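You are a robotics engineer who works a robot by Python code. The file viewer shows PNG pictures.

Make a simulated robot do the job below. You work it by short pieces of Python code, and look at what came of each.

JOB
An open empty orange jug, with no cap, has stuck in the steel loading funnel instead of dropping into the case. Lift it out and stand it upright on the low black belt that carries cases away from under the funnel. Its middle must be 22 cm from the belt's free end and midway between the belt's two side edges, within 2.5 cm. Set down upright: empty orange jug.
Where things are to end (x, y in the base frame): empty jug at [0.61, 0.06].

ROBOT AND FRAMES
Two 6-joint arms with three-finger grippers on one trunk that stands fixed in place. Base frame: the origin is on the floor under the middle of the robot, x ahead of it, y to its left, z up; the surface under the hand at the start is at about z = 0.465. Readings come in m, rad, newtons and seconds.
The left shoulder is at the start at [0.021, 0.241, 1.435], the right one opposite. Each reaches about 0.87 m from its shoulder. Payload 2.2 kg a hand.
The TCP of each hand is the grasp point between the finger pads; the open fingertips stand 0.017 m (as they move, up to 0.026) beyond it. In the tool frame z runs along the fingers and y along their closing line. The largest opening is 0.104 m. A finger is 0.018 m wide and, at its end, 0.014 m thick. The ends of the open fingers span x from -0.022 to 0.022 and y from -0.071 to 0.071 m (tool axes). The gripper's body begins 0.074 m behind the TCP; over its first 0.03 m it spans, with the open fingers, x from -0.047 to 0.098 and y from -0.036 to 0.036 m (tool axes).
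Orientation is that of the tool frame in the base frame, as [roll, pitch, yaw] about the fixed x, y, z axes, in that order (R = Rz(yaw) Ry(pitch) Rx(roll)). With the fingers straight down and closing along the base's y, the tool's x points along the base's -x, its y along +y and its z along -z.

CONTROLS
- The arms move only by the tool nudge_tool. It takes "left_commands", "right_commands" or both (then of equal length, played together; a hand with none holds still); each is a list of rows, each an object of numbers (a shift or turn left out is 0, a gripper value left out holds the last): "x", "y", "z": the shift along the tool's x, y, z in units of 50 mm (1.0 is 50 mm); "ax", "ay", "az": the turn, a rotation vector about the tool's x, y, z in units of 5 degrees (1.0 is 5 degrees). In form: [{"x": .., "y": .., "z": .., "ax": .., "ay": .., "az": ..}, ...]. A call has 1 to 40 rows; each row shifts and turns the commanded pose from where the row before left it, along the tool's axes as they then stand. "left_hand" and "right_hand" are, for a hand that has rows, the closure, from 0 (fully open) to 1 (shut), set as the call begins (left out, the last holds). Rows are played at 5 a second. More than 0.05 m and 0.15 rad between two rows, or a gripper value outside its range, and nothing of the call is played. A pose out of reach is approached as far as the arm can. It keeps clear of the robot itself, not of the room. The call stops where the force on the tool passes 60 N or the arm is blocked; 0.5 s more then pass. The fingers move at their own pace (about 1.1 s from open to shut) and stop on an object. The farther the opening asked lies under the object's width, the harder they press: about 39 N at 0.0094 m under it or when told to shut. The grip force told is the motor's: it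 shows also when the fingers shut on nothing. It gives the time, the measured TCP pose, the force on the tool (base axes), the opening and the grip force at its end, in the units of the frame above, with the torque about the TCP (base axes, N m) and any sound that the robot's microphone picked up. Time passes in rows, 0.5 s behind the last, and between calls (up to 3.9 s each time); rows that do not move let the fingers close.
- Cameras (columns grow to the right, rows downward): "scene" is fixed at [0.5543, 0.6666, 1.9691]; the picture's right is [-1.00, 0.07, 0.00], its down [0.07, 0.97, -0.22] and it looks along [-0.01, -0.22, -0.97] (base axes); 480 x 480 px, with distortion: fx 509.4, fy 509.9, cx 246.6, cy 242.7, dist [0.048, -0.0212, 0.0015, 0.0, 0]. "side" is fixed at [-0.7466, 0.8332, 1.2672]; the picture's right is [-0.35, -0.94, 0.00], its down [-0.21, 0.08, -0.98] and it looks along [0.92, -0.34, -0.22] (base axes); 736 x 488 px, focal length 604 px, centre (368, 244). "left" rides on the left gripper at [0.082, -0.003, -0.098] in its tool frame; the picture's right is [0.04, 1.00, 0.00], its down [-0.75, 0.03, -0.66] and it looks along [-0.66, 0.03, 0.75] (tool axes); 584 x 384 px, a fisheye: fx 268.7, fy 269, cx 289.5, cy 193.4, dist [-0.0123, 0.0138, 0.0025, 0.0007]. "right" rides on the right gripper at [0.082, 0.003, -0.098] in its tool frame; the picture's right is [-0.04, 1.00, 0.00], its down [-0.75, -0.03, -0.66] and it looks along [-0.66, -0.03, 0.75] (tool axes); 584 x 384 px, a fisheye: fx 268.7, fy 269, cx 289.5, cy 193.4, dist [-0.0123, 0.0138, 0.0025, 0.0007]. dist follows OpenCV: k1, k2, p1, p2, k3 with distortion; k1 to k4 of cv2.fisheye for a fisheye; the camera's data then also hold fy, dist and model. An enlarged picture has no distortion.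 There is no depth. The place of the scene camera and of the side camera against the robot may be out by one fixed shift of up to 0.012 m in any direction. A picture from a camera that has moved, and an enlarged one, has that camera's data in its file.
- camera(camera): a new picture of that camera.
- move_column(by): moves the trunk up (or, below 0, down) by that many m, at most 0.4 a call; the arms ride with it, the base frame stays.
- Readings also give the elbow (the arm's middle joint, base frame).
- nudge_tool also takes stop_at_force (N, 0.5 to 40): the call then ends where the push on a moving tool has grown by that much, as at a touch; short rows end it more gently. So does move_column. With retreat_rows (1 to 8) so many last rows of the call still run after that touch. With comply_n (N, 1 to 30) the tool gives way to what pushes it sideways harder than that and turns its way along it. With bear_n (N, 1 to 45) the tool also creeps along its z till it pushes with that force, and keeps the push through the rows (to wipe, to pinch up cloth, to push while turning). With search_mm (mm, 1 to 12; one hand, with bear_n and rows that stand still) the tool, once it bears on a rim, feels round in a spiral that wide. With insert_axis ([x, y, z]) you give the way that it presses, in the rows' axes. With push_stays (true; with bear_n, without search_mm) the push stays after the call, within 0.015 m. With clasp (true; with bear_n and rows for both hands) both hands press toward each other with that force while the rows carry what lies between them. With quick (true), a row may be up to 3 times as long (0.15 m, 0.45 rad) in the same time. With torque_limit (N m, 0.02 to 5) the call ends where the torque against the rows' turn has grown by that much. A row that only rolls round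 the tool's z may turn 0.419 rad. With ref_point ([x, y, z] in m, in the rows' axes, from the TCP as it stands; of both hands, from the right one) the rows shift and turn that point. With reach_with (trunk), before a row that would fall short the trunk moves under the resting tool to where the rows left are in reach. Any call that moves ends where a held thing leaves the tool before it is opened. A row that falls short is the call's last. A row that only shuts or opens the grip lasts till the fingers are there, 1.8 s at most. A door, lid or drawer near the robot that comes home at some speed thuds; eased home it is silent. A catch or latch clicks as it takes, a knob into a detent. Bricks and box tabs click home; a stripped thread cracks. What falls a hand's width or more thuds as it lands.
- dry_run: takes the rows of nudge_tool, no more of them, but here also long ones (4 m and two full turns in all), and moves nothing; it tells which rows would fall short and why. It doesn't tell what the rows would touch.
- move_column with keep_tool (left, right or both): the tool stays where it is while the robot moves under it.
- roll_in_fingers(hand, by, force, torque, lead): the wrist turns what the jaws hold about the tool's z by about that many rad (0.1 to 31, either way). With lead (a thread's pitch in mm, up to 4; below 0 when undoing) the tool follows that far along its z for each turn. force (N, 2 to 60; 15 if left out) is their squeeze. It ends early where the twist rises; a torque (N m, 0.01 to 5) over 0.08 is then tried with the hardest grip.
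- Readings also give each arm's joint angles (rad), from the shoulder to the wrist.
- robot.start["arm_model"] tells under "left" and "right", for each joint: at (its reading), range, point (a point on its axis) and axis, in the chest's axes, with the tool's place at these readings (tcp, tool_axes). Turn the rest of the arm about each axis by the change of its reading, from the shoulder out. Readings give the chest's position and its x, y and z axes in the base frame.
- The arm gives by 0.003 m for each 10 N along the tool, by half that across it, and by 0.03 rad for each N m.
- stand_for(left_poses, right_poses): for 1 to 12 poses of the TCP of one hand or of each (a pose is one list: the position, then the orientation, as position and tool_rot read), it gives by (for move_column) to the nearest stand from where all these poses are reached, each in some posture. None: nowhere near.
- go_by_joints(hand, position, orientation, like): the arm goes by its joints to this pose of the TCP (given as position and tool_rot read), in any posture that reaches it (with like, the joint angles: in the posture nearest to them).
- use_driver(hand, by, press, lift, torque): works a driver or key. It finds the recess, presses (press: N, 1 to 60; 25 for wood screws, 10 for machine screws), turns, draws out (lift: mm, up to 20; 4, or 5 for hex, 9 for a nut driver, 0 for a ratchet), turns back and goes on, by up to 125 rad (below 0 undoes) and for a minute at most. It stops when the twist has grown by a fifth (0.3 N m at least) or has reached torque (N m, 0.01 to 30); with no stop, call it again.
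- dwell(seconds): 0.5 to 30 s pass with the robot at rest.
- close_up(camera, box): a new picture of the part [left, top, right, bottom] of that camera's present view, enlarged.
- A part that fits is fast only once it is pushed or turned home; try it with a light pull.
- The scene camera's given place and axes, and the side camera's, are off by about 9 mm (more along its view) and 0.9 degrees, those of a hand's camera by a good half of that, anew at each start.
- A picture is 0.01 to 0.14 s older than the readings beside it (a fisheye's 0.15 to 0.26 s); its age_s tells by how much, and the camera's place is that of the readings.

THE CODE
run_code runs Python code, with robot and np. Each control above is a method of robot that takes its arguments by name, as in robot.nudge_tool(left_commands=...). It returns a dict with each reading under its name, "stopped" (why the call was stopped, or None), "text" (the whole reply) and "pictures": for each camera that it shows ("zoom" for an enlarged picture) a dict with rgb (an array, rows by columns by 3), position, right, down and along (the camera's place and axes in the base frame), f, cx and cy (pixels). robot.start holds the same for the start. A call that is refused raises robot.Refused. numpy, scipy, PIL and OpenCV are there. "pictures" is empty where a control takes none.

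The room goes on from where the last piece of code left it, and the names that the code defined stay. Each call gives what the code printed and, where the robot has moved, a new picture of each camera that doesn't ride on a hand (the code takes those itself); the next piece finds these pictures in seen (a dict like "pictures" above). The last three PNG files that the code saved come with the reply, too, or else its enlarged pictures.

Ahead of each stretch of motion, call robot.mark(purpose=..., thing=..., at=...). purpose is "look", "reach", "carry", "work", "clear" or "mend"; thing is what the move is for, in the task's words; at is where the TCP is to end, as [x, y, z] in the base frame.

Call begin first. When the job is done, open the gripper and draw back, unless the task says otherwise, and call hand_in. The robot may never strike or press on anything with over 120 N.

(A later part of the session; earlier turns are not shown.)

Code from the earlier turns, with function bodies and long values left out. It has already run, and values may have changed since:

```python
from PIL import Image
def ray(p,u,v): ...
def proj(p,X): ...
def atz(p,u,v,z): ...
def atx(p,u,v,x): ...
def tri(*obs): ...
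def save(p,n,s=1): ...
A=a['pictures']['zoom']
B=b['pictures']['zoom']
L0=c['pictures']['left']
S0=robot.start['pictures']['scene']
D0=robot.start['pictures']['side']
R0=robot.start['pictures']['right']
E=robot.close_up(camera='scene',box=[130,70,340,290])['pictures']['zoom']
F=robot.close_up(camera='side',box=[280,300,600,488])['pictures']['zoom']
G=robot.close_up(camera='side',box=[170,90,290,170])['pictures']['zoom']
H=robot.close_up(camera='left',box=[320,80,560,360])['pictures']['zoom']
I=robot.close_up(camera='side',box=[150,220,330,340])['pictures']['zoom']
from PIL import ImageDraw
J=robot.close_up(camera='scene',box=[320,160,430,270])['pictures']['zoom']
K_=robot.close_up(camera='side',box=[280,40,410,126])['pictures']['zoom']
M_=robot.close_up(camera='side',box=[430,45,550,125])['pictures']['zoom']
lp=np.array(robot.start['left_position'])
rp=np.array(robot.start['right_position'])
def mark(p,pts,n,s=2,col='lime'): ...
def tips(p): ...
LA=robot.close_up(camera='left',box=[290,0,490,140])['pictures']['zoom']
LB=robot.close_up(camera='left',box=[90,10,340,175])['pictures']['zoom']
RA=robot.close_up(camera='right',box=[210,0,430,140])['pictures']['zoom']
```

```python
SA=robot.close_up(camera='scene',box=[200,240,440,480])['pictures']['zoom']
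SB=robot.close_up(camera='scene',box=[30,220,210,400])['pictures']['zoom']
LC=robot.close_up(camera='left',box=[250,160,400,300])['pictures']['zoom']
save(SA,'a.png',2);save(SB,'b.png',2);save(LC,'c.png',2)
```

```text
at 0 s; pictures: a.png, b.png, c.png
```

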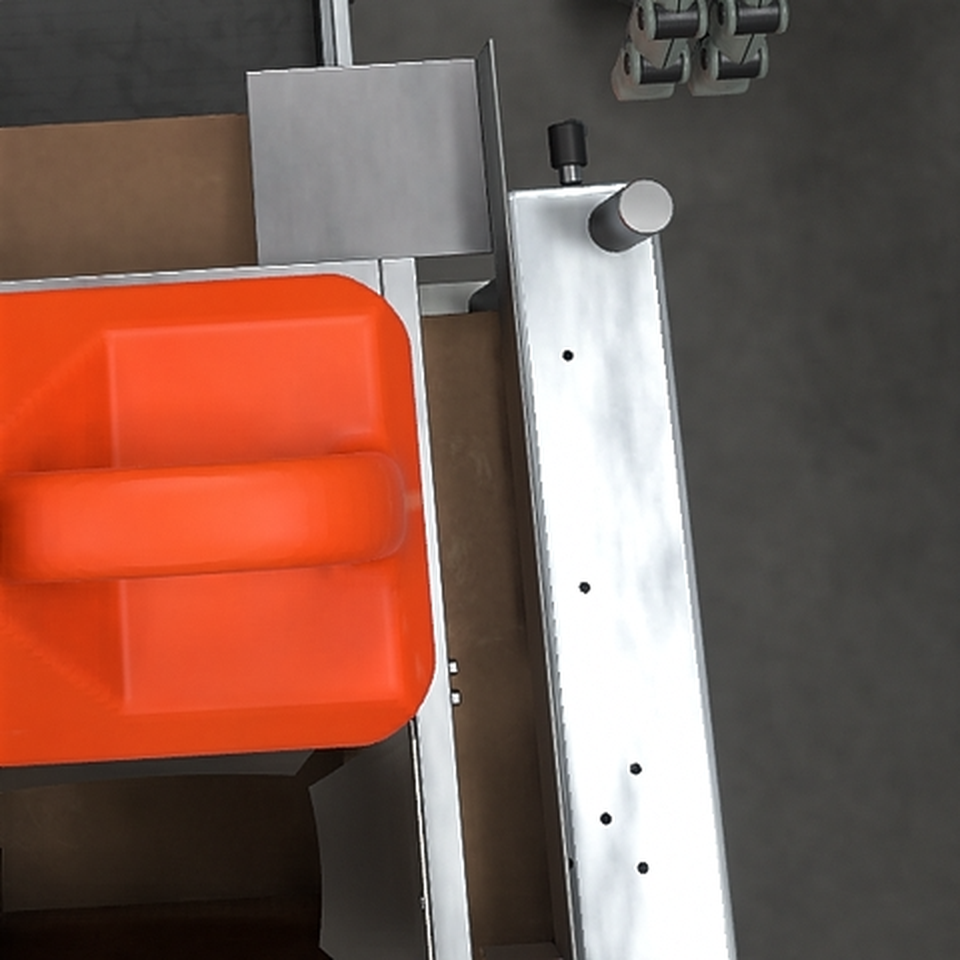

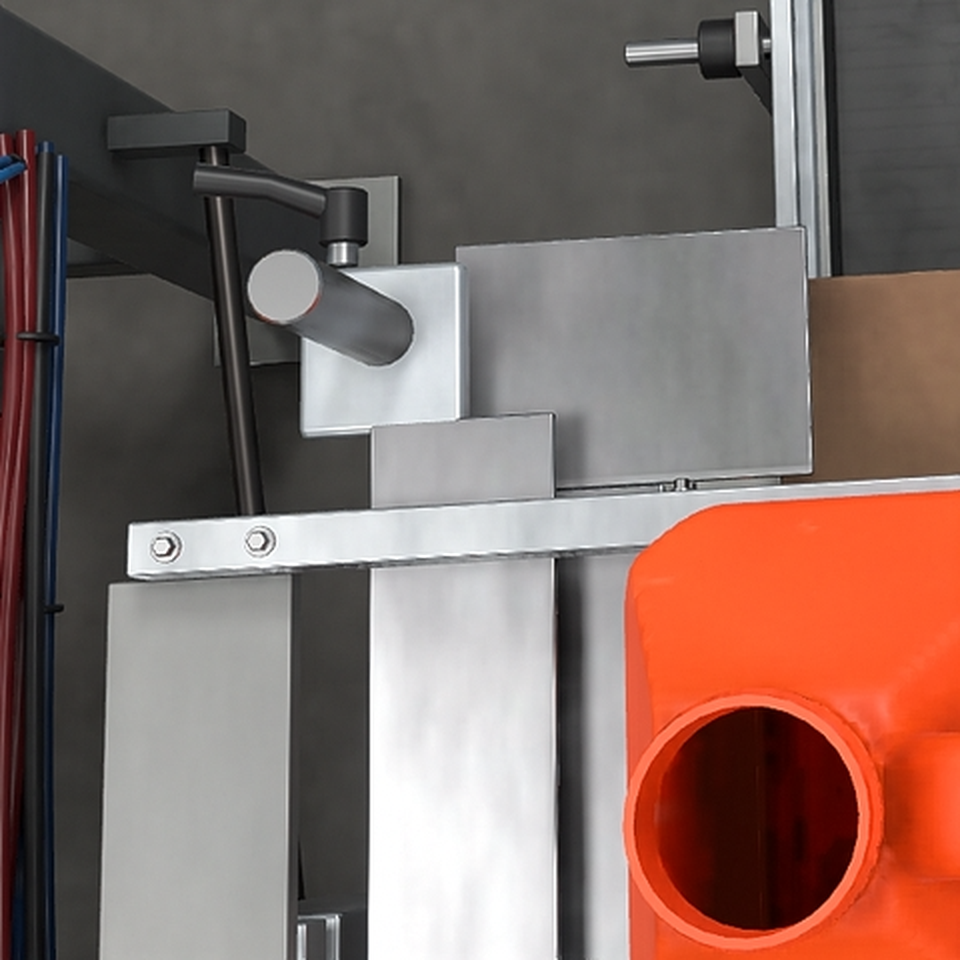

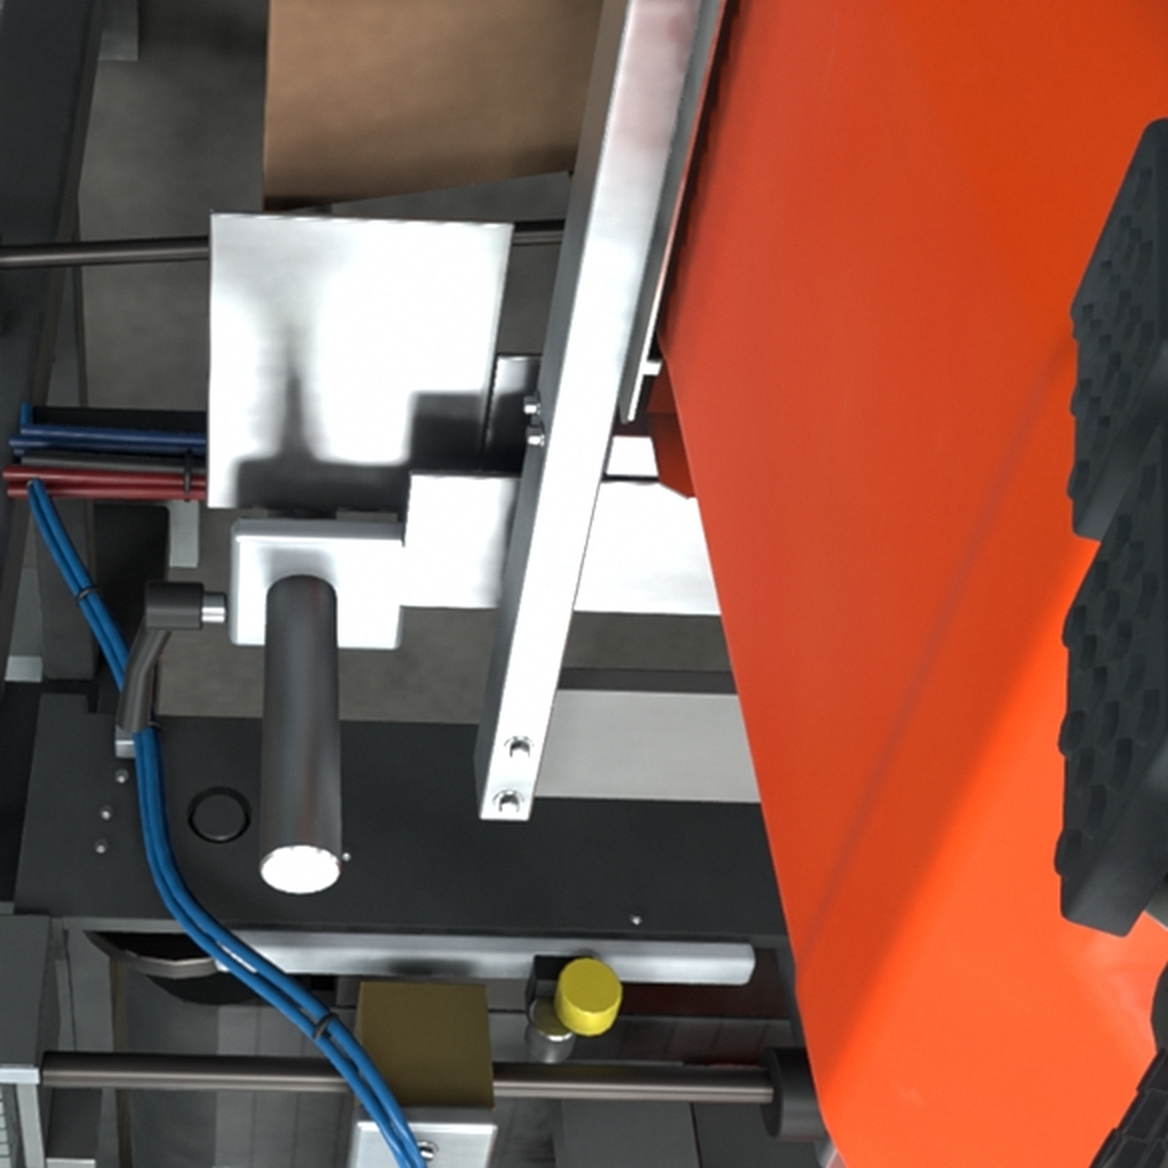

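```python
from scipy.spatial.transform import Rotation as Rot
from scipy.optimize import least_squares
for p in (S0,A,E,J,SA,SB): p['cam']=0
for p in (D0,B,F,G,I,K_,M_): p['cam']=1
for p in (L0,H,LA,LB,LC): p['cam']=2
for p in (R0,RA): p['cam']=3
def o(p,u,v,s=1): return (p,u/s,v/s)
pts={
'h1':[o(SA,568,355,2),o(LA,373,623,2),o(I,778,439,1.5)],
'h2':[o(SA,585,587,2),o(LA,656,644,2),o(I,418,472,1.5)],
'h3':[o(SA,636,769,2),o(LA,897,606,2),o(I,130,516,1.5)],
'h4':[o(SA,606,819,2),o(LA,924,658,2),o(I,53,508,1.5)],
'h5':[o(SA,643,868,2),o(LA,1009,615,2)],
'postn':[o(SA,646,207,2),o(LA,268,543,2),o(I,990,203,1.5)],
'postf':[o(SB,284,286,2),o(LC,301,869,2),o(B,479,248),o(R0,1020,385,2)],
'b1':[o(SB,163,547,2),o(LC,508,803,2)],
'b2':[o(SB,258,541,2),o(LC,519,750,2)],
'plf':[o(SB,804,227,2),o(LC,212,212,2),o(R0,983,199,2)],
'pln':[o(SA,247,72,2),o(LB,940,801,2)],
'frame':[o(SA,415,258,2),o(LA,217,843,2),o(I,877,281,1.5)],
'stopf':[o(E,211,68,2),o(F,790,290,1.5),o(RA,161,691,2),o(LB,366,833,2)],
'stopn':[o(E,652,42,2),o(F,1024,446,1.5),o(RA,58,71,2),o(LB,205,485,2)],
'pin1':[o(E,776,158,2),o(F,949,441,1.5),o(LB,268,386,2)],
'pin2':[o(E,820,654,2),o(F,496,528,1.5),o(LB,746,407,2)],
'pin3':[o(E,92,199,2),o(RA,337,815,2)],
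'pin4':[o(E,100,697,2),o(RA,807,799,2),o(LB,804,939,2)],
'beltf':[o(RA,197,638,2),o(LB,413,793,2),o(E,255,137,2)],
}
known=[(lp+[0,0,-.017],o(K_,535,648,1.5)),(rp+[0,0,-.017],o(M_,562,637,1.5)),
       (lp+[0.013,.066,-.014],o(J,358,907,2)),(lp+[-0.013,.066,-.014],o(J,520,897,2))]
def corr(p,x=None):
    x=CX if x is None else x
    c=x[6*p['cam']:6*p['cam']+6];R=Rot.from_rotvec(c[3:]).as_matrix()
    q=dict(p);q['position']=np.array(p['position'])+c[:3]
    for k in('right','down','along'): q[k]=R@np.array(p[k])
    return q
def angres(X,ob,x):
    p,u,v=ob;c=x[6*p['cam']:6*p['cam']+6]
    oo,d=ray(p,u,v);oo=oo+c[:3];d=Rot.from_rotvec(c[3:]).apply(d)
    w=X-oo;return np.cross(w/np.linalg.norm(w),d)
def BA():
    names=list(pts)
    def res(x):
        r=[]
        for i in range(4):
            r+=list(x[6*i:6*i+3]/(0.009 if i<2 else 0.003))+list(x[6*i+3:6*i+6]/(0.011 if i<2 else 0.006))
        for j,n in enumerate(names):
            X=x[24+3*j:27+3*j]
            for ob in pts[n]: r+=list(angres(X,ob,x)/0.0012)
        for X,ob in known: r+=list(angres(X,ob,x)/0.0015)
        return np.array(r)
    x0=np.concatenate([np.zeros(24)]+[tri(*pts[n])[0] for n in names])
    s=least_squares(res,x0,loss='soft_l1',x_scale=0.01)
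    print(s.cost);print(s.x[:24].reshape(4,6))
    for j,n in enumerate(names):
        X=s.x[24+3*j:27+3*j];print(n,X,[round(1000*np.linalg.norm(angres(X,ob,s.x)),1) for ob in pts[n]])
    for X,ob in known: print(round(1000*np.linalg.norm(angres(X,ob,s.x)),1))
    return s.x[:24]
CX=BA()
def T(*obs): return tri(*[(corr(p),u,v) for p,u,v in obs])
print('neck',T(o(SB,749,823,2),o(G,447,119,1.5)))
print('handle',T(o(A,290,229),o(G,510,125,1.5)))
```

```text
16.93491268613245
[[ 0.0038 -0.0063  0.0111  0.0051 -0.016   0.0097]
 [ 0.016   0.      0.0126 -0.0058 -0.0079  0.0027]
 [ 0.0131 -0.002  -0.006  -0.0074 -0.0006 -0.0018]
 [-0.0027 -0.002   0.0011  0.0021  0.0021  0.0068]]
h1 [0.3815 0.6133 0.9432] [np.float64(0.5), np.float64(0.2), np.float64(0.2)]
h2 [0.3841 0.7247 0.9431] [np.float64(0.2), np.float64(0.2), np.float64(0.2)]
h3 [0.3683 0.8096 0.943 ] [np.float64(0.3), np.float64(0.2), np.float64(0.2)]
h4 [0.3847 0.8311 0.9428] [np.float64(0.1), np.float64(0.2), np.float64(0.4)]
h5 [0.3696 0.8537 0.9432] [np.float64(0.0), np.float64(0.0)]
postn [0.3516 0.5505 1.0213] [np.float64(0.2), np.float64(0.1), np.float64(0.3)]
postf [0.8654 0.4904 1.0456] [np.float64(0.6), np.float64(0.8), np.float64(0.6), np.float64(1.5)]
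b1 [0.9331 0.5715 0.9736] [np.float64(0.2), np.float64(0.1)]
b2 [0.8978 0.5715 0.9745] [np.float64(0.1), np.float64(0.1)]
plf [0.7033 0.4546 0.9097] [np.float64(0.3), np.float64(1.2), np.float64(1.3)]
pln [0.5312 0.454  0.9124] [np.float64(0.4), np.float64(0.2)]
frame [0.4564 0.5626 0.9718] [np.float64(0.3), np.float64(0.3), np.float64(0.6)]
stopf [ 0.7607 -0.1778  0.5382] [np.float64(0.4), np.float64(0.7), np.float64(0.5), np.float64(1.3)]
stopn [ 0.4459 -0.1774  0.538 ] [np.float64(0.3), np.float64(0.4), np.float64(0.3), np.float64(0.4)]
pin1 [ 0.3738 -0.0508  0.5984] [np.float64(0.5), np.float64(0.3), np.float64(0.3)]
pin2 [0.3731 0.2969 0.5979] [np.float64(0.5), np.float64(0.2), np.float64(0.2)]
pin3 [ 0.8348 -0.0491  0.6007] [np.float64(0.1), np.float64(0.0)]
pin4 [0.8344 0.2968 0.6015] [np.float64(0.3), np.float64(0.5), np.float64(0.7)]
beltf [ 0.741  -0.1564  0.4721] [np.float64(0.6), np.float64(1.7), np.float64(1.1)]
0.8
0.0
0.7
0.6
neck (array([0.6674, 0.6746, 1.3021]), [0.00029471075103775884, 0.0002947107510377447])
handle (array([0.5612, 0.6738, 1.2992]), [0.001084742738644934, 0.0010847427386449593])
at 0 s; pictures: none, as the robot has not moved
```

```python
cA,cB,cG,cI,cLA,cLC,cH=[corr(p) for p in (A,B,G,I,LA,LC,H)]
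print('deck corners')
print(T(o(A,243,334),o(G,212,461,1.5)))
print(T(o(A,234,126),o(G,783,454,1.5)))
print(T(o(A,391,326),o(G,245,489,1.5)))
print(T(o(A,377,118),o(G,855,473,1.5)))
print('stripe top',T(o(A,396,218),o(G,555,421,1.5)))
for z in (1.2,):
    for uv in [(62,150),(64,330),(400,140),(409,310),(110,109),(350,95),(110,367),(360,353)]:
        print(uv,atz(cA,*uv,z))
for uv in [(200,203),(200,263),(280,199),(280,259),(360,193),(360,253),(172,235),(393,222)]:
    print('handle',uv,atz(cA,*uv,1.285))
# stripe line = intersection of two planes
def plane(p,a,b):
    o1,d1=ray(p,*a);_,d2=ray(p,*b);n=np.cross(d1,d2);return o1,n/np.linalg.norm(n)
o1,n1=plane(cB,(371,150),(382,365))
for uv in [(460/2,922/2),(508/2,980/2)]:
    oo,d=ray(cLA,*uv);print('stripe',oo+d*((o1-oo)@n1)/(d@n1))
print(atx(cB,371,150,0.475),atx(cB,382,365,0.485))
RB=robot.close_up(camera='right',box=[470,20,584,200])['pictures']['zoom'];RB['cam']=3
DB=robot.close_up(camera='side',box=[450,105,570,195])['pictures']['zoom'];DB['cam']=1
RC=robot.close_up(camera='right',box=[460,240,584,360])['pictures']['zoom'];RC['cam']=3
save(RB,'a.png',1.5);save(DB,'b.png',1.5);save(RC,'c.png',1.5)
```

```text
deck corners
(array([0.5959, 0.7395, 1.2245]), [0.0009224302095088195, 0.0009224302095089528])
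(array([0.5953, 0.6079, 1.2245]), [0.0007372070045141255, 0.0007372070045142508])
(array([0.5   , 0.7401, 1.2226]), [0.0010263151099245494, 0.001026315109924687])
(array([0.4991, 0.6084, 1.2243]), [0.000919517704878797, 0.0009195177048788661])
stripe top (array([0.4926, 0.6739, 1.2363]), [0.0006906258078403877, 0.0006906258078404519])
(62, 150) [0.7162 0.6149 1.2   ]
(64, 330) [0.7167 0.7339 1.2   ]
(400, 140) [0.4823 0.6217 1.2   ]
(409, 310) [0.4855 0.734  1.2   ]
(110, 109) [0.6823 0.5886 1.2   ]
(350, 95) [0.5146 0.5888 1.2   ]
(110, 367) [0.6865 0.759  1.2   ]
(360, 353) [0.5202 0.7594 1.2   ]
handle (200, 203) [0.6152 0.6566 1.285 ]
handle (200, 263) [0.6167 0.6919 1.285 ]
handle (280, 199) [0.5664 0.6571 1.285 ]
handle (280, 259) [0.5685 0.6923 1.285 ]
handle (360, 193) [0.5175 0.6563 1.285 ]
handle (360, 253) [0.5201 0.6916 1.285 ]
handle (172, 235) [0.633  0.6746 1.285 ]
handle (393, 222) [0.4988 0.6746 1.285 ]
stripe [0.4851 0.6734 0.9721]
stripe [0.4859 0.6736 1.0259]
[0.475  0.6762 1.2029] [0.485  0.6735 0.9886]
at 0 s; pictures: a.png, b.png, c.png
```

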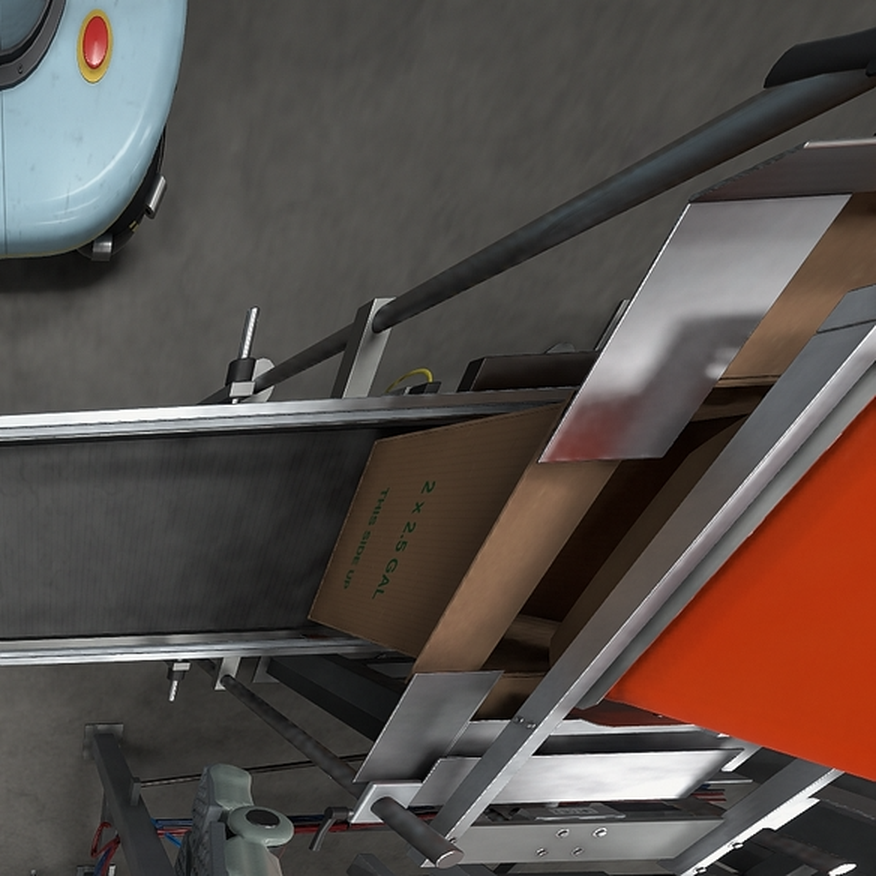

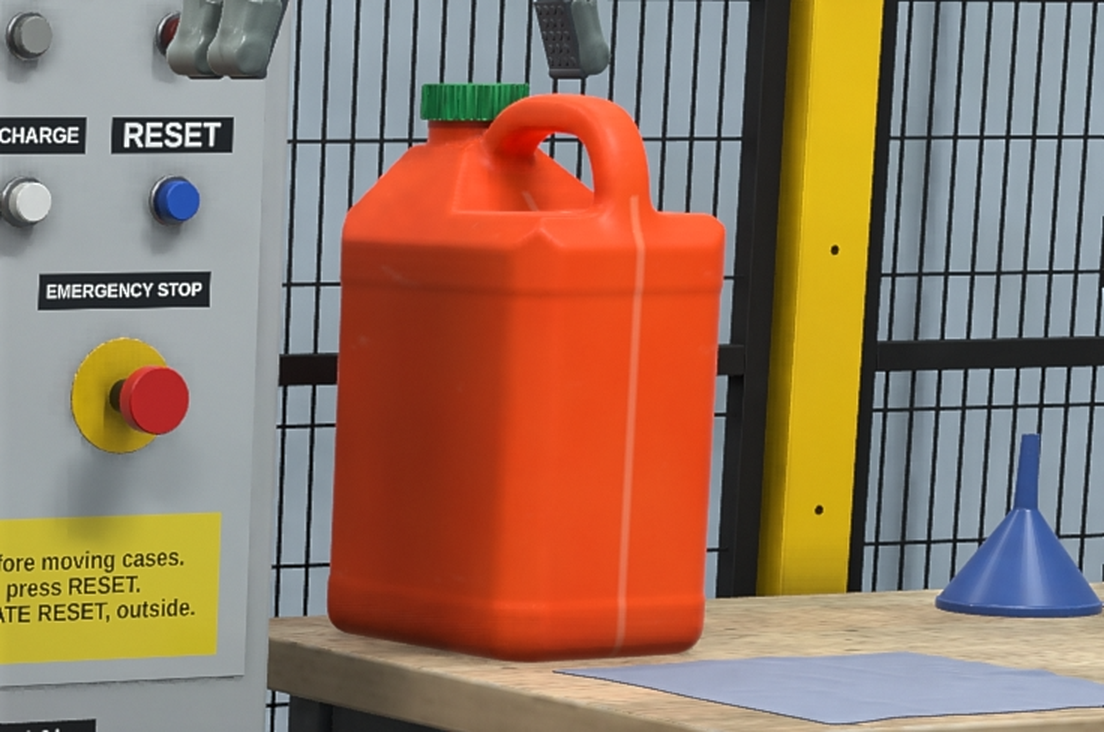

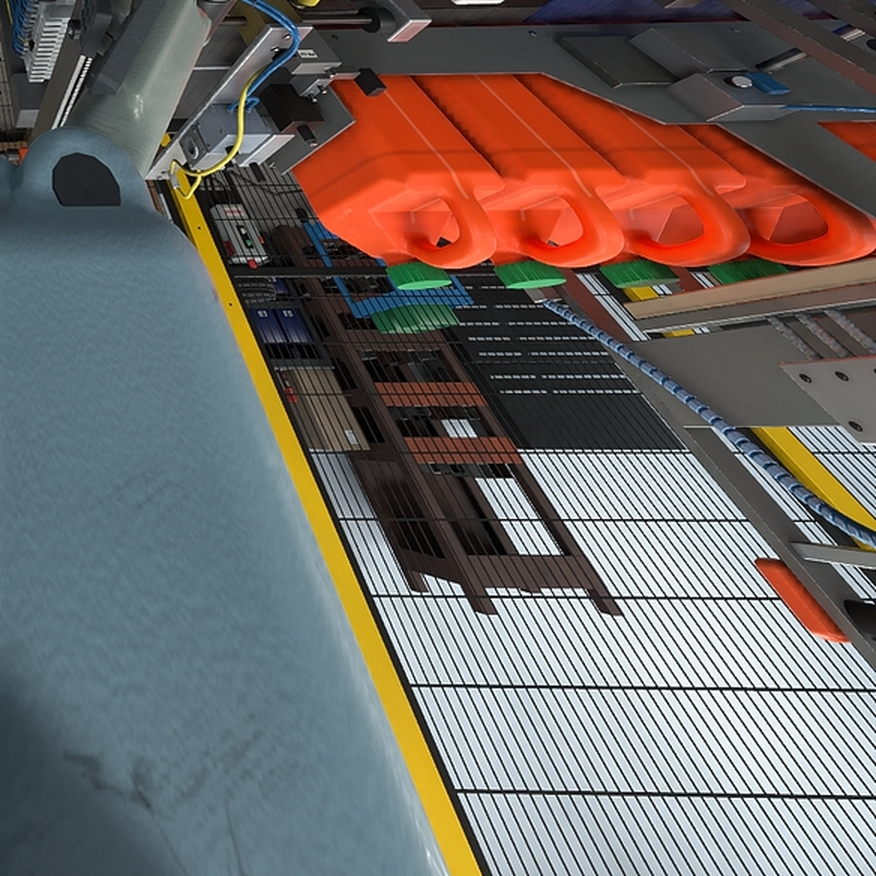

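```python
RD=Rot.from_euler('xyz',[np.pi,0,np.pi])
def rows_for(p0,R0_,P,Rs=None):
    rows=[];p=np.array(p0,float);R=R0_
    for i,q in enumerate(P):
        Rn=R if Rs is None else Rs[i]
        d=R.inv().apply(np.array(q)-p)/0.05;a=np.degrees((R.inv()*Rn).as_rotvec())/5
        rows.append(dict(zip(('x','y','z','ax','ay','az'),map(float,list(d)+list(a)))));p=np.array(q,float);R=Rn
    return rows
ori=[np.pi,0,np.pi]
print(robot.stand_for(left_poses=[[0.573,0.674,1.287]+ori,[0.573,0.674,1.39]+ori])['text'])
print(robot.stand_for(left_poses=[[0.58,0.06,0.81]+ori])['text'])
print(robot.stand_for(left_poses=[[0.573,0.674,1.287]+ori,[0.573,0.674,1.39]+ori,[0.58,0.3,1.39]+ori,[0.58,0.06,0.81]+ori])['text'])
P=[[0.42,0.51,1.36],[0.573,0.674,1.36],[0.573,0.674,1.287],[0.573,0.674,1.39],[0.575,0.33,1.39],[0.58,0.06,1.15],[0.58,0.06,1.0],[0.58,0.06,0.95],[0.58,0.06,0.9],[0.58,0.06,0.81]]
Q=[[0.55,-0.15,1.2955]]+[[0.46,-0.33,1.2955]]*9
r=robot.dry_run(left_commands=rows_for(lp,RD,P),right_commands=rows_for(rp,RD,Q));print(r['text'])
def fk(side,q,chest=np.array([0.0014,0.0007,1.435])):
    m=robot.start['arm_model'][side];R=np.eye(3);t=np.zeros(3);out=[]
    for i in range(7):
        pt=np.array(m['point'][i]);out.append(R@pt+t+chest)
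        Ri=Rot.from_rotvec(np.array(m['axis'][i])*(q[i]-m['at'][i])).as_matrix()
        t=R@(pt-Ri@pt)+t;R=R@Ri
    return R@np.array(m['tcp'])+t+chest,R@np.array(m['tool_axes']).T,out
def ik(side,p,Rt,q0,cz=1.435):
    m=robot.start['arm_model'][side];idx=[0,1,3,4,5,6];rg=np.array(m['range'])[idx];ch=np.array([0.0014,0.0007,cz])
    def f(x):
        q=np.zeros(7);q[idx]=x;pp,RR,_=fk(side,q,ch);return np.r_[pp-p,0.3*Rot.from_matrix(RR@Rt.as_matrix().T).as_rotvec()]
    s=least_squares(f,np.clip(np.array(q0)[idx],rg[:,0]+1e-4,rg[:,1]-1e-4),bounds=(rg[:,0],rg[:,1]));q=np.zeros(7);q[idx]=s.x
    return q,np.linalg.norm(s.fun),fk(side,q,ch)[2][3]
for side,p0,PP in (('left',lp,P),('right',rp,Q[:2])):
    q=robot.start[side+'_joint angles'];p=p0
    for w in PP:
        for s in np.linspace(0,1,8)[1:]: q,e,el=ik(side,p+(np.array(w)-p)*s,RD,q)
        p=np.array(w);print(side,w,q.round(2),round(e,4),el)
```

```text
by: None
by: None
by: None
left hand would fall short: row 2, 3, 4, 5, 6, 7, 8, 9, 10 (row 2: joint 4 at its end (1 is at the shoulder); short by 0.055 m and 0.0 rad; the last pose is in reach with the trunk moved by -0.1 m; with reach_with the robot looks for a place from which the rows are in reach)
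right hand would fall short: row 1, 2, 3, 4, 5, 6, 7, 8, 9, 10 (row 1: joint 2, 5 at its end (1 is at the shoulder); short by 0.153 m and 0.0 rad; no clear posture reaches the last pose from here; it does with the tool turned by [0.524, 0.0, 0.0] rad about the base axes; with reach_with the robot looks for a place from which the rows are in reach)
left [0.42, 0.51, 1.36] [-0.27  2.3   0.    1.62  2.29 -1.27  0.04] 0.0 [0.1109 0.4982 1.6468]
left [0.573, 0.674, 1.36] [-1.14  2.49  0.    0.3   2.86 -1.53 -0.62] 0.0438 [0.2809 0.4502 1.522 ]
left [0.573, 0.674, 1.287] [-1.15  2.46  0.    0.48  2.86 -1.35 -0.6 ] 0.0404 [0.2767 0.4576 1.5161]
left [0.573, 0.674, 1.39] [-1.12  2.5   0.    0.25  2.86 -1.6  -0.63] 0.0482 [0.2811 0.4479 1.5267]
left [0.575, 0.33, 1.39] [-0.42  2.57  0.    1.6   2.77 -0.95 -0.09] 0.1306 [0.1655 0.4284 1.686 ]
left [0.58, 0.06, 1.15] [-0.66  2.57  0.    2.15  2.86 -0.11 -0.13] 0.3002 [0.2206 0.4284 1.6448]
left [0.58, 0.06, 1.0] [-1.01  2.57  0.    1.99  1.45  0.19  1.19] 0.3231 [0.2801 0.4284 1.5639]
left [0.58, 0.06, 0.95] [-1.1   2.57  0.    1.95  1.6   0.24  1.01] 0.3361 [0.2912 0.4284 1.5385]
left [0.58, 0.06, 0.9] [-1.15  2.57  0.    1.93  1.68  0.26  0.93] 0.3518 [0.2961 0.4284 1.5247]
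left [0.58, 0.06, 0.81] [-1.15  2.57  0.    1.94  1.78  0.22  0.82] 0.393 [0.2961 0.4284 1.5247]
right [0.55, -0.15, 1.2955] [ 1.53 -0.17  0.    0.32 -0.01 -2.01  0.17] 0.099 [ 0.36   -0.1825  1.4519]
right [0.46, -0.33, 1.2955] [ 1.67  0.2   0.    0.03 -0.02 -2.01 -0.2 ] 0.1717 [ 0.3523 -0.3087  1.5002]
at 0 s; pictures: scene, side
```

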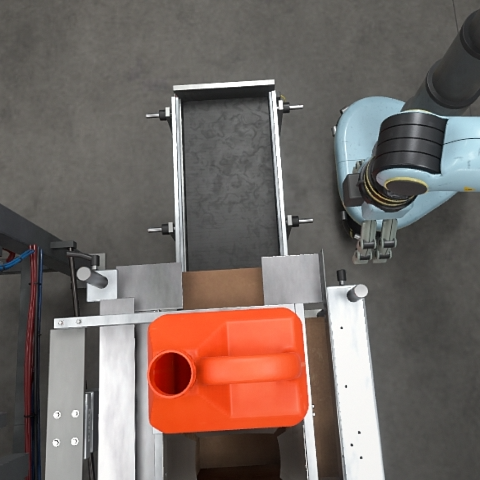

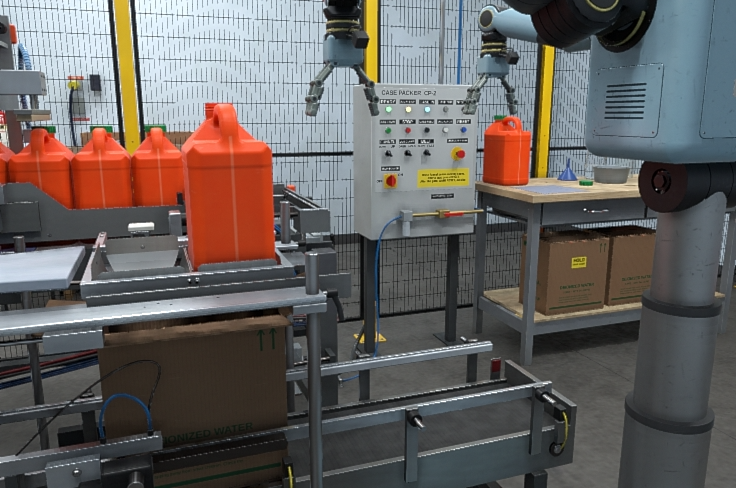

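```python
def Rt(th): return Rot.from_euler('y',-np.radians(th))*RD
qL0=np.array(robot.start['left_joint angles']);qR0=np.array(robot.start['right_joint angles'])
for th in (28,35,42):
    R=Rt(th);z=R.apply([0,0,1]);print('th',th,z,R.as_euler('xyz'))
    g=np.array([0.567,0.674,1.293])
    PP=[g-0.085*z,g,g+[0,0,.09],[0.567,0.5,1.385],[0.567,0.33,1.37],[0.57,0.2,1.27],[0.57,0.1,1.12],[0.57,0.06,1.0],[0.57,0.06,0.9],[0.57,0.06,0.82],[0.57,0.06,0.80]]
    for q0 in ([0.9,0.9,0,0.9,0.5,-1.4,0],[0.9,0.9,0,0.9,2.8,1.4,2]):
        q=q0
        for w in PP:
            q,e,el=ik('left',np.array(w),R,q);print('  ',np.array(w),q.round(2),round(e,4),el)
        print()
# rails
cRA=corr(RA);cE=corr(E);cLB=corr(LB);cF=corr(F)
print(T(o(E,217,117,2),o(F,727,228,1.5),o(RA,255,693,2)))
for uv in [(184,54),(186,82),(187,110),(253,670),(254,692),(256,710),(1100,8),(1100,38),(1100,64),(1100,640),(1100,660),(1100,680)]: print(uv,atz(cRA,uv[0]/2,uv[1]/2,0.607))
for uv in [(130,137),(197,638),(1100,90),(1100,606)]: print('belt',atz(cRA,uv[0]/2,uv[1]/2,0.465))
```

```text
th 28 [ 0.4695  0.     -0.8829] [3.1416 0.4887 3.1416]
   [0.5271 0.674  1.3681] [ 1.12  0.94  0.    1.02  0.74 -1.83 -0.45] 0.0 [0.2157 0.5192 1.3752]
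   [0.567 0.674 1.293] [ 1.07  0.86  0.    0.88  0.69 -1.64 -0.51] 0.0 [0.2307 0.5025 1.3544]
   [0.567 0.674 1.383] [ 1.36  0.81  0.    0.75  0.5  -1.77 -0.57] 0.0 [0.2577 0.491  1.416 ]
   [0.567 0.5   1.385] [ 1.03  0.7   0.    1.46  0.66 -2.01 -0.08] 0.0074 [0.2622 0.4616 1.3257]
   [0.567 0.33  1.37 ] [ 0.88  0.38  0.    1.76  0.47 -2.01  0.11] 0.0553 [0.286  0.3699 1.2567]
   [0.57 0.2  1.27] [ 0.72 -0.16  0.    1.82 -0.18 -2.01 -0.05] 0.0182 [0.2672 0.1879 1.2005]
   [0.57 0.1  1.12] [ 0.46 -0.4   0.    1.66 -0.39 -1.63 -0.04] 0.0067 [0.1889 0.1075 1.166 ]
   [0.57 0.06 1.  ] [ 0.37 -0.4   0.    1.38 -0.4  -1.29  0.07] 0.0124 [0.1631 0.1075 1.1515]
   [0.57 0.06 0.9 ] [ 0.36 -0.36  0.    1.09 -0.43 -1.    0.2 ] 0.0 [0.1637 0.1213 1.1457]
   [0.57 0.06 0.82] [ 0.5  -0.3   0.    0.63 -0.48 -0.69  0.38] 0.0 [0.204  0.1407 1.1614]
   [0.57 0.06 0.8 ] [ 0.61 -0.28  0.    0.36 -0.55 -0.55  0.52] 0.0 [0.2336 0.1457 1.1818]

   [0.5271 0.674  1.3681] [1.92 0.67 0.   0.03 2.86 1.59 2.48] 0.128 [0.264  0.4538 1.5558]
   [0.567 0.674 1.293] [1.73 0.59 0.   0.03 2.86 1.41 2.62] 0.1481 [0.2969 0.4335 1.5105]
   [0.567 0.674 1.383] [1.9  0.62 0.   0.03 2.86 1.53 2.54] 0.119 [0.2747 0.4409 1.5559]
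   [0.567 0.5   1.385] [1.88 0.37 0.   0.03 2.86 1.64 2.78] 0.1506 [0.316  0.3666 1.5616]
   [0.567 0.33  1.37 ] [1.83 0.08 0.   0.03 2.86 1.68 3.  ] 0.1824 [0.3439 0.2698 1.5517]
   [0.57 0.2  1.27] [ 0.7  -0.21  0.    1.85  2.86  2.01  3.  ] 0.0279 [0.2611 0.1704 1.1988]
   [0.57 0.1  1.12] [ 0.43 -0.4   0.    1.73  2.76  1.64  3.  ] 0.0283 [0.1795 0.1075 1.1604]
   [0.57 0.06 1.  ] [ 0.28 -0.4   0.    1.53  2.81  1.3   3.  ] 0.0518 [0.1381 0.1075 1.1403]
   [0.57 0.06 0.9 ] [ 0.24 -0.34  0.    1.32  2.86  1.04  3.  ] 0.0699 [0.1265 0.1262 1.1283]
   [0.57 0.06 0.82] [ 0.25 -0.3   0.    1.09  2.86  0.83  3.  ] 0.0915 [0.1328 0.1402 1.1256]
   [0.57 0.06 0.8 ] [ 0.27 -0.29  0.    1.02  2.86  0.78  3.  ] 0.0979 [0.1366 0.1439 1.1258]

th 35 [ 0.5736  0.     -0.8192] [3.1416 0.6109 3.1416]
   [0.5182 0.674  1.3626] [ 0.9   1.08  0.    1.18  1.01 -1.67 -0.34] 0.0 [0.1669 0.544  1.3586]
   [0.567 0.674 1.293] [ 0.92  0.94  0.    1.01  0.88 -1.53 -0.44] 0.0 [0.2007 0.5181 1.3359]
   [0.567 0.674 1.383] [ 1.21  0.89  0.    0.92  0.7  -1.7  -0.49] 0.0 [0.2345 0.5074 1.3863]
   [0.567 0.5   1.385] [ 0.95  0.76  0.    1.56  0.75 -1.9  -0.01] 0.0 [0.2417 0.4771 1.3152]
   [0.567 0.33  1.37 ] [ 0.86  0.38  0.    1.86  0.45 -2.01  0.13] 0.0298 [0.2818 0.3686 1.2497]
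   [0.57 0.2  1.27] [ 0.68 -0.16  0.    1.92 -0.17 -1.98 -0.06] 0.0 [0.2567 0.1876 1.19  ]
   [0.57 0.1  1.12] [ 0.39 -0.4   0.    1.73 -0.37 -1.51 -0.06] 0.0143 [0.1692 0.1075 1.1547]
   [0.57 0.06 1.  ] [ 0.3  -0.4   0.    1.44 -0.39 -1.14  0.04] 0.0189 [0.1424 0.1075 1.142 ]
   [0.57 0.06 0.9 ] [ 0.29 -0.37  0.    1.14 -0.47 -0.86  0.2 ] 0.0 [0.1419 0.1176 1.1375]
   [0.57 0.06 0.82] [ 0.42 -0.31  0.    0.7  -0.57 -0.58  0.44] 0.0 [0.1816 0.1385 1.1485]
   [0.57 0.06 0.8 ] [ 0.5  -0.29  0.    0.5  -0.67 -0.47  0.58] 0.0 [0.2051 0.1436 1.1611]

   [0.5182 0.674  1.3626] [1.93 0.68 0.   0.03 2.86 1.55 2.5 ] 0.1576 [0.2608 0.4562 1.5579]
   [0.567 0.674 1.293] [1.72 0.58 0.   0.03 2.86 1.33 2.68] 0.1708 [0.2991 0.4309 1.509 ]
   [0.567 0.674 1.383] [1.91 0.61 0.   0.03 2.86 1.47 2.58] 0.1425 [0.2751 0.4395 1.5574]
   [0.567 0.5   1.385] [1.88 0.37 0.   0.03 2.86 1.57 2.81] 0.1734 [0.3167 0.3644 1.5621]
   [0.567 0.33  1.37 ] [1.83 0.08 0.   0.03 2.86 1.61 3.  ] 0.2029 [0.3437 0.2698 1.5524]
   [0.57 0.2  1.27] [ 0.66 -0.22  0.    1.94  2.86  1.97  3.  ] 0.0187 [0.2506 0.1669 1.1897]
   [0.57 0.1  1.12] [ 0.36 -0.4   0.    1.77  2.79  1.51  3.  ] 0.0246 [0.162  0.1075 1.151 ]
   [0.57 0.06 1.  ] [ 0.23 -0.4   0.    1.56  2.83  1.16  3.  ] 0.0457 [0.1213 0.1075 1.1342]
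   [0.57 0.06 0.9 ] [ 0.18 -0.35  0.    1.34  2.86  0.9   3.  ] 0.0637 [0.1092 0.1236 1.1238]
   [0.57 0.06 0.82] [ 0.21 -0.3   0.    1.11  2.86  0.7   3.  ] 0.0868 [0.1183 0.1393 1.121 ]
   [0.57 0.06 0.8 ] [ 0.22 -0.29  0.    1.04  2.86  0.64  3.  ] 0.0935 [0.1229 0.1434 1.1212]

th 42 [ 0.6691  0.     -0.7431] [3.1416 0.733  3.1416]
   [0.5101 0.674  1.3562] [ 0.61  1.27  0.    1.31  1.3  -1.38 -0.25] 0.0 [0.1052 0.5689 1.3687]
   [0.567 0.674 1.293] [ 0.77  1.01  0.    1.12  1.05 -1.37 -0.39] 0.0 [0.1686 0.5329 1.3258]
   [0.567 0.674 1.383] [ 1.06  0.96  0.    1.05  0.89 -1.58 -0.42] 0.0 [0.206  0.5236 1.3655]
   [0.567 0.5   1.385] [ 0.84  0.84  0.    1.66  0.85 -1.74  0.06] 0.0 [0.212  0.4975 1.3063]
   [0.567 0.33  1.37 ] [ 0.84  0.36  0.    1.94  0.41 -2.01  0.14] 0.0045 [0.2795 0.3631 1.2429]
   [0.57 0.2  1.27] [ 0.6  -0.17  0.    2.   -0.18 -1.86 -0.07] 0.0 [0.2371 0.1822 1.1737]
   [0.57 0.1  1.12] [ 0.32 -0.4   0.    1.79 -0.34 -1.37 -0.09] 0.0203 [0.1481 0.1075 1.1445]
   [0.57 0.06 1.  ] [ 0.23 -0.4   0.    1.48 -0.38 -0.99  0.02] 0.0232 [0.1219 0.1075 1.1344]
   [0.57 0.06 0.9 ] [ 0.23 -0.38  0.    1.17 -0.52 -0.7   0.22] 0.0 [0.1236 0.1157 1.1314]
   [0.57 0.06 0.82] [ 0.36 -0.31  0.    0.72 -0.72 -0.44  0.56] 0.0 [0.166  0.1378 1.1405]
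   [0.57 0.06 0.8 ] [ 0.45 -0.29  0.    0.52 -0.92 -0.35  0.8 ] 0.0 [0.1899 0.1431 1.1517]

   [0.5101 0.674  1.3562] [1.94 0.68 0.   0.03 2.86 1.5  2.52] 0.1882 [0.2589 0.4578 1.559 ]
   [0.567 0.674 1.293] [1.71 0.57 0.   0.03 2.86 1.23 2.74] 0.1931 [0.3023 0.4276 1.5049]
   [0.567 0.674 1.383] [1.91 0.61 0.   0.03 2.86 1.39 2.63] 0.1664 [0.2766 0.4373 1.5576]
   [0.567 0.5   1.385] [1.88 0.36 0.   0.03 2.86 1.48 2.86] 0.1959 [0.3182 0.3618 1.5612]
   [0.567 0.33  1.37 ] [1.83 0.08 0.   0.03 2.86 1.52 3.  ] 0.2235 [0.3437 0.2698 1.5523]
   [0.57 0.2  1.27] [ 0.59 -0.24  0.    2.01  2.86  1.84  3.  ] 0.0154 [0.2314 0.1606 1.1749]
   [0.57 0.1  1.12] [ 0.3  -0.4   0.    1.81  2.82  1.37  3.  ] 0.0236 [0.1435 0.1075 1.1425]
   [0.57 0.06 1.  ] [ 0.17 -0.4   0.    1.57  2.85  1.    3.  ] 0.0406 [0.1048 0.1075 1.1292]
   [0.57 0.06 0.9 ] [ 0.13 -0.36  0.    1.35  2.86  0.75  3.  ] 0.0586 [0.0937 0.1217 1.1206]
   [0.57 0.06 0.82] [ 0.17 -0.3   0.    1.11  2.86  0.55  3.  ] 0.0835 [0.1061 0.1392 1.1175]
   [0.57 0.06 0.8 ] [ 0.19 -0.29  0.    1.04  2.86  0.5   3.  ] 0.0905 [0.1116 0.1437 1.1176]

(array([ 0.7468, -0.0984,  0.6119]), [0.0009355793982772544, 0.0008477229574593382, 0.0005424307927037068])
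(184, 54) [ 0.4503 -0.098   0.607 ]
(186, 82) [ 0.46   -0.0986  0.607 ]
(187, 110) [ 0.4698 -0.0997  0.607 ]
(253, 670) [ 0.7331 -0.0984  0.607 ]
(254, 692) [ 0.7469 -0.0994  0.607 ]
(256, 710) [ 0.7584 -0.0994  0.607 ]
(1100, 8) [0.4505 0.3562 0.607 ]
(1100, 38) [0.4606 0.3602 0.607 ]
(1100, 64) [0.4696 0.3637 0.607 ]
(1100, 640) [0.7346 0.4675 0.607 ]
(1100, 660) [0.7469 0.4724 0.607 ]
(1100, 680) [0.7594 0.4773 0.607 ]
belt [ 0.4659 -0.1555  0.465 ]
belt [ 0.7421 -0.1581  0.465 ]
belt [0.4662 0.4326 0.465 ]
belt [0.7442 0.5416 0.465 ]
at 0 s; pictures: none, as the robot has not moved
```

```python
TH=36;RG=Rt(TH);zg=RG.apply([0,0,1]);g=np.array([0.572,0.674,1.292]);pre=g-0.10*zg
qpre,e,el=ik('left',pre,RG,[0.9,1.0,0,1.1,0.9,-1.6,-0.3]);print(pre,qpre,e)
hand=np.array([[x,y,z] for x in(-.022,.022) for y in(-.075,.075) for z in(.02,-.04)]+[[x,y,z] for x in(-.047,.105) for y in(-.036,0,.036) for z in(-.074,-.11)])
boxes=[([0.484,0.588,0.93],[0.718,0.76,1.226]),([0.49,0.655,1.2],[0.70,0.693,1.302])]
def clr(P): return min(np.linalg.norm(np.maximum(0,np.maximum(np.array(lo)-P,P-np.array(hi))),axis=1).min() for lo,hi in boxes)
for s in np.linspace(0,1,11):
    p,R,o_=fk('left',qL0+(qpre-qL0)*s);print(round(s,1),p,R[:,2],'elbow',o_[3],'clr',round(clr(p+hand@R.T),3))
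print(clr(g+RG.apply(hand)))
qR1=np.array([1.30,0.10,0,0.60,0.0,-1.75,0.10])
for s in np.linspace(0,1,6):
    p,R,o_=fk('right',qR0+(qR1-qR0)*s);print(p,Rot.from_matrix(R).as_euler('xyz'),o_[3])
def ease(n): t=np.linspace(0,1,n+1)[1:];return 0.5*t+0.5*(3*t**2-2*t**3)
PR=[];RR=[]
off=rp-fk('right',qR0)[0]
for s in ease(10):
    p,R,_=fk('right',qR0+(qR1-qR0)*s);PR.append(p+off);RR.append(Rot.from_matrix(R))
rrows=rows_for(rp,Rot.from_euler('xyz',robot.start['right_tool_rot']),PR,RR)
print(max(np.linalg.norm([r['x'],r['y'],r['z']]) for r in rrows))
print(robot.dry_run(right_commands=rrows)['text'])
eg=list(RG.as_euler('xyz'))
print(robot.stand_for(left_poses=[list(pre)+eg,list(g)+eg,[0.572,0.674,1.38]+eg,[0.62,0.33,1.37]+eg,[0.576,0.10,1.0]+eg,[0.576,0.06,0.9]+eg,[0.576,0.06,0.81]+eg])['text'])
```

```text
[0.5132 0.674  1.3729] [ 0.8919  1.1043  0.      1.2074  1.0467 -1.6607 -0.3242] 1.3161725279596638e-08
0.0 [0.3903 0.4766 1.2947] [ 0.005  -0.0002 -1.    ] elbow [0.0931 0.5289 1.6111] clr 0.094
0.1 [0.4072 0.513  1.321 ] [ 0.126   0.016  -0.9919] elbow [0.0694 0.5469 1.5873] clr 0.088
0.2 [0.4188 0.549  1.3437] [ 0.2332  0.0335 -0.9719] elbow [0.0519 0.5615 1.5591] clr 0.062
0.3 [0.4268 0.5832 1.3615] [ 0.3246  0.0504 -0.9445] elbow [0.0415 0.5727 1.528 ] clr 0.063
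0.4 [0.4327 0.6144 1.3738] [ 0.3999  0.0646 -0.9143] elbow [0.0386 0.5803 1.4955] clr 0.074
0.5 [0.4385 0.6412 1.3805] [ 0.4598  0.0738 -0.8849] elbow [0.0434 0.5842 1.4634] clr 0.084
0.6 [0.446  0.6625 1.3823] [ 0.5059  0.0762 -0.8592] elbow [0.0555 0.5843 1.4334] clr 0.092
0.7 [0.4566 0.6771 1.3806] [ 0.5402  0.0704 -0.8386] elbow [0.0743 0.5807 1.407 ] clr 0.079
0.8 [0.4713 0.6842 1.377 ] [ 0.5644  0.0555 -0.8237] elbow [0.0989 0.5734 1.3856] clr 0.066
0.9 [0.4903 0.6833 1.3737] [ 0.5799  0.0316 -0.8141] elbow [0.128  0.5625 1.3704] clr 0.062
1.0 [0.5132 0.674  1.3729] [ 0.5878  0.     -0.809 ] elbow [0.1601 0.5481 1.3622] clr 0.07
0.03688838456206667
[0.6329 0.0031 1.2969] [3.1406 0.0032 3.1404] [ 0.3399 -0.1136  1.462 ]
[ 0.6593 -0.053   1.2858] [3.1171 0.0283 3.0994] [ 0.3516 -0.1447  1.4448]
[ 0.6794 -0.1135  1.2733] [3.1065 0.0563 3.058 ] [ 0.3593 -0.1768  1.4267]
[ 0.6927 -0.1774  1.2604] [3.1088 0.0869 3.0177] [ 0.3629 -0.2094  1.4085]
[ 0.6988 -0.2438  1.2482] [3.1242 0.1195 2.9805] [ 0.3625 -0.2423  1.3905]
[ 0.6977 -0.3115  1.2376] [-3.1303  0.1535  2.9481] [ 0.358  -0.2752  1.3733]
0.831428225041778
every row is in reach
by: None
at 0 s; pictures: scene, side
```

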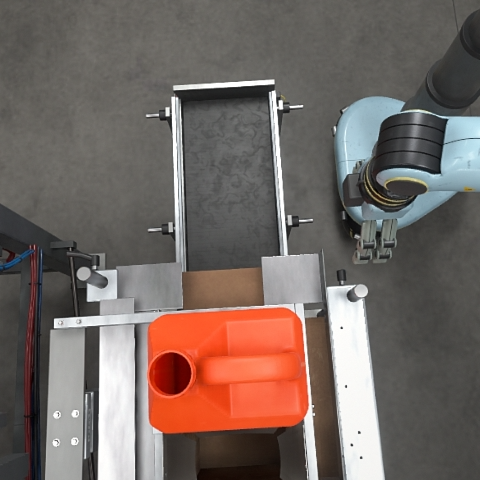

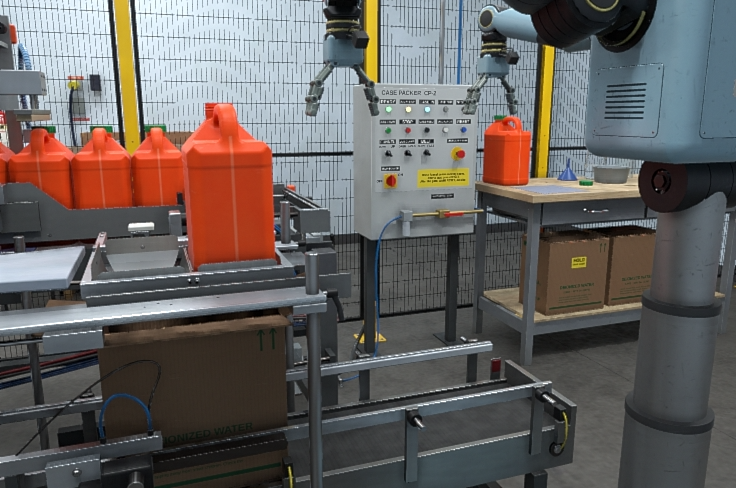

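```python
for p in [list(pre),list(g),[0.572,0.674,1.38],[0.59,0.5,1.38],[0.62,0.33,1.37],[0.6,0.2,1.2],[0.576,0.12,1.05],[0.576,0.10,1.0],[0.576,0.06,0.9],[0.576,0.06,0.85],[0.576,0.06,0.81]]:
    q,e,el=ik('left',np.array(p),RG,[0.6,0.3,0,1.2,0.2,-1.3,0])
    print(np.array(p),robot.stand_for(left_poses=[[float(v) for v in p+eg]])['text'],q.round(2),round(e,4))
```

```text
[0.5132 0.674  1.3729] by: 0.1 [ 0.89  1.1   0.    1.21  1.05 -1.66 -0.32] 0.0
[0.572 0.674 1.292] by: 0.0 [ 0.92  0.93  0.    1.    0.88 -1.51 -0.45] 0.0
[0.572 0.674 1.38 ] by: 0.1 [ 1.2   0.88  0.    0.92  0.72 -1.68 -0.49] 0.0
[0.59 0.5  1.38] by: 0.0 [ 0.98  0.7   0.    1.49  0.69 -1.86 -0.06] 0.0
[0.62 0.33 1.37] by: 0.0 [ 0.99  0.26  0.    1.64  0.26 -2.01  0.02] 0.0
[0.6 0.2 1.2] by: 0.0 [ 0.58 -0.14  0.    1.79 -0.14 -1.74 -0.03] 0.0
[0.576 0.12  1.05 ] by: None [ 0.3  -0.35  0.    1.64 -0.35 -1.3  -0.02] 0.0
[0.576 0.1   1.   ] by: None [ 0.27 -0.37  0.    1.5  -0.38 -1.15  0.03] 0.0
[0.576 0.06  0.9  ] by: None [ 0.3  -0.36  0.    1.12 -0.48 -0.83  0.21] 0.0
[0.576 0.06  0.85 ] by: None [ 0.37 -0.32  0.    0.87 -0.52 -0.67  0.34] 0.0
[0.576 0.06  0.81 ] by: None [ 0.48 -0.29  0.    0.56 -0.65 -0.49  0.55] 0.0
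at 0 s; pictures: scene, side
```

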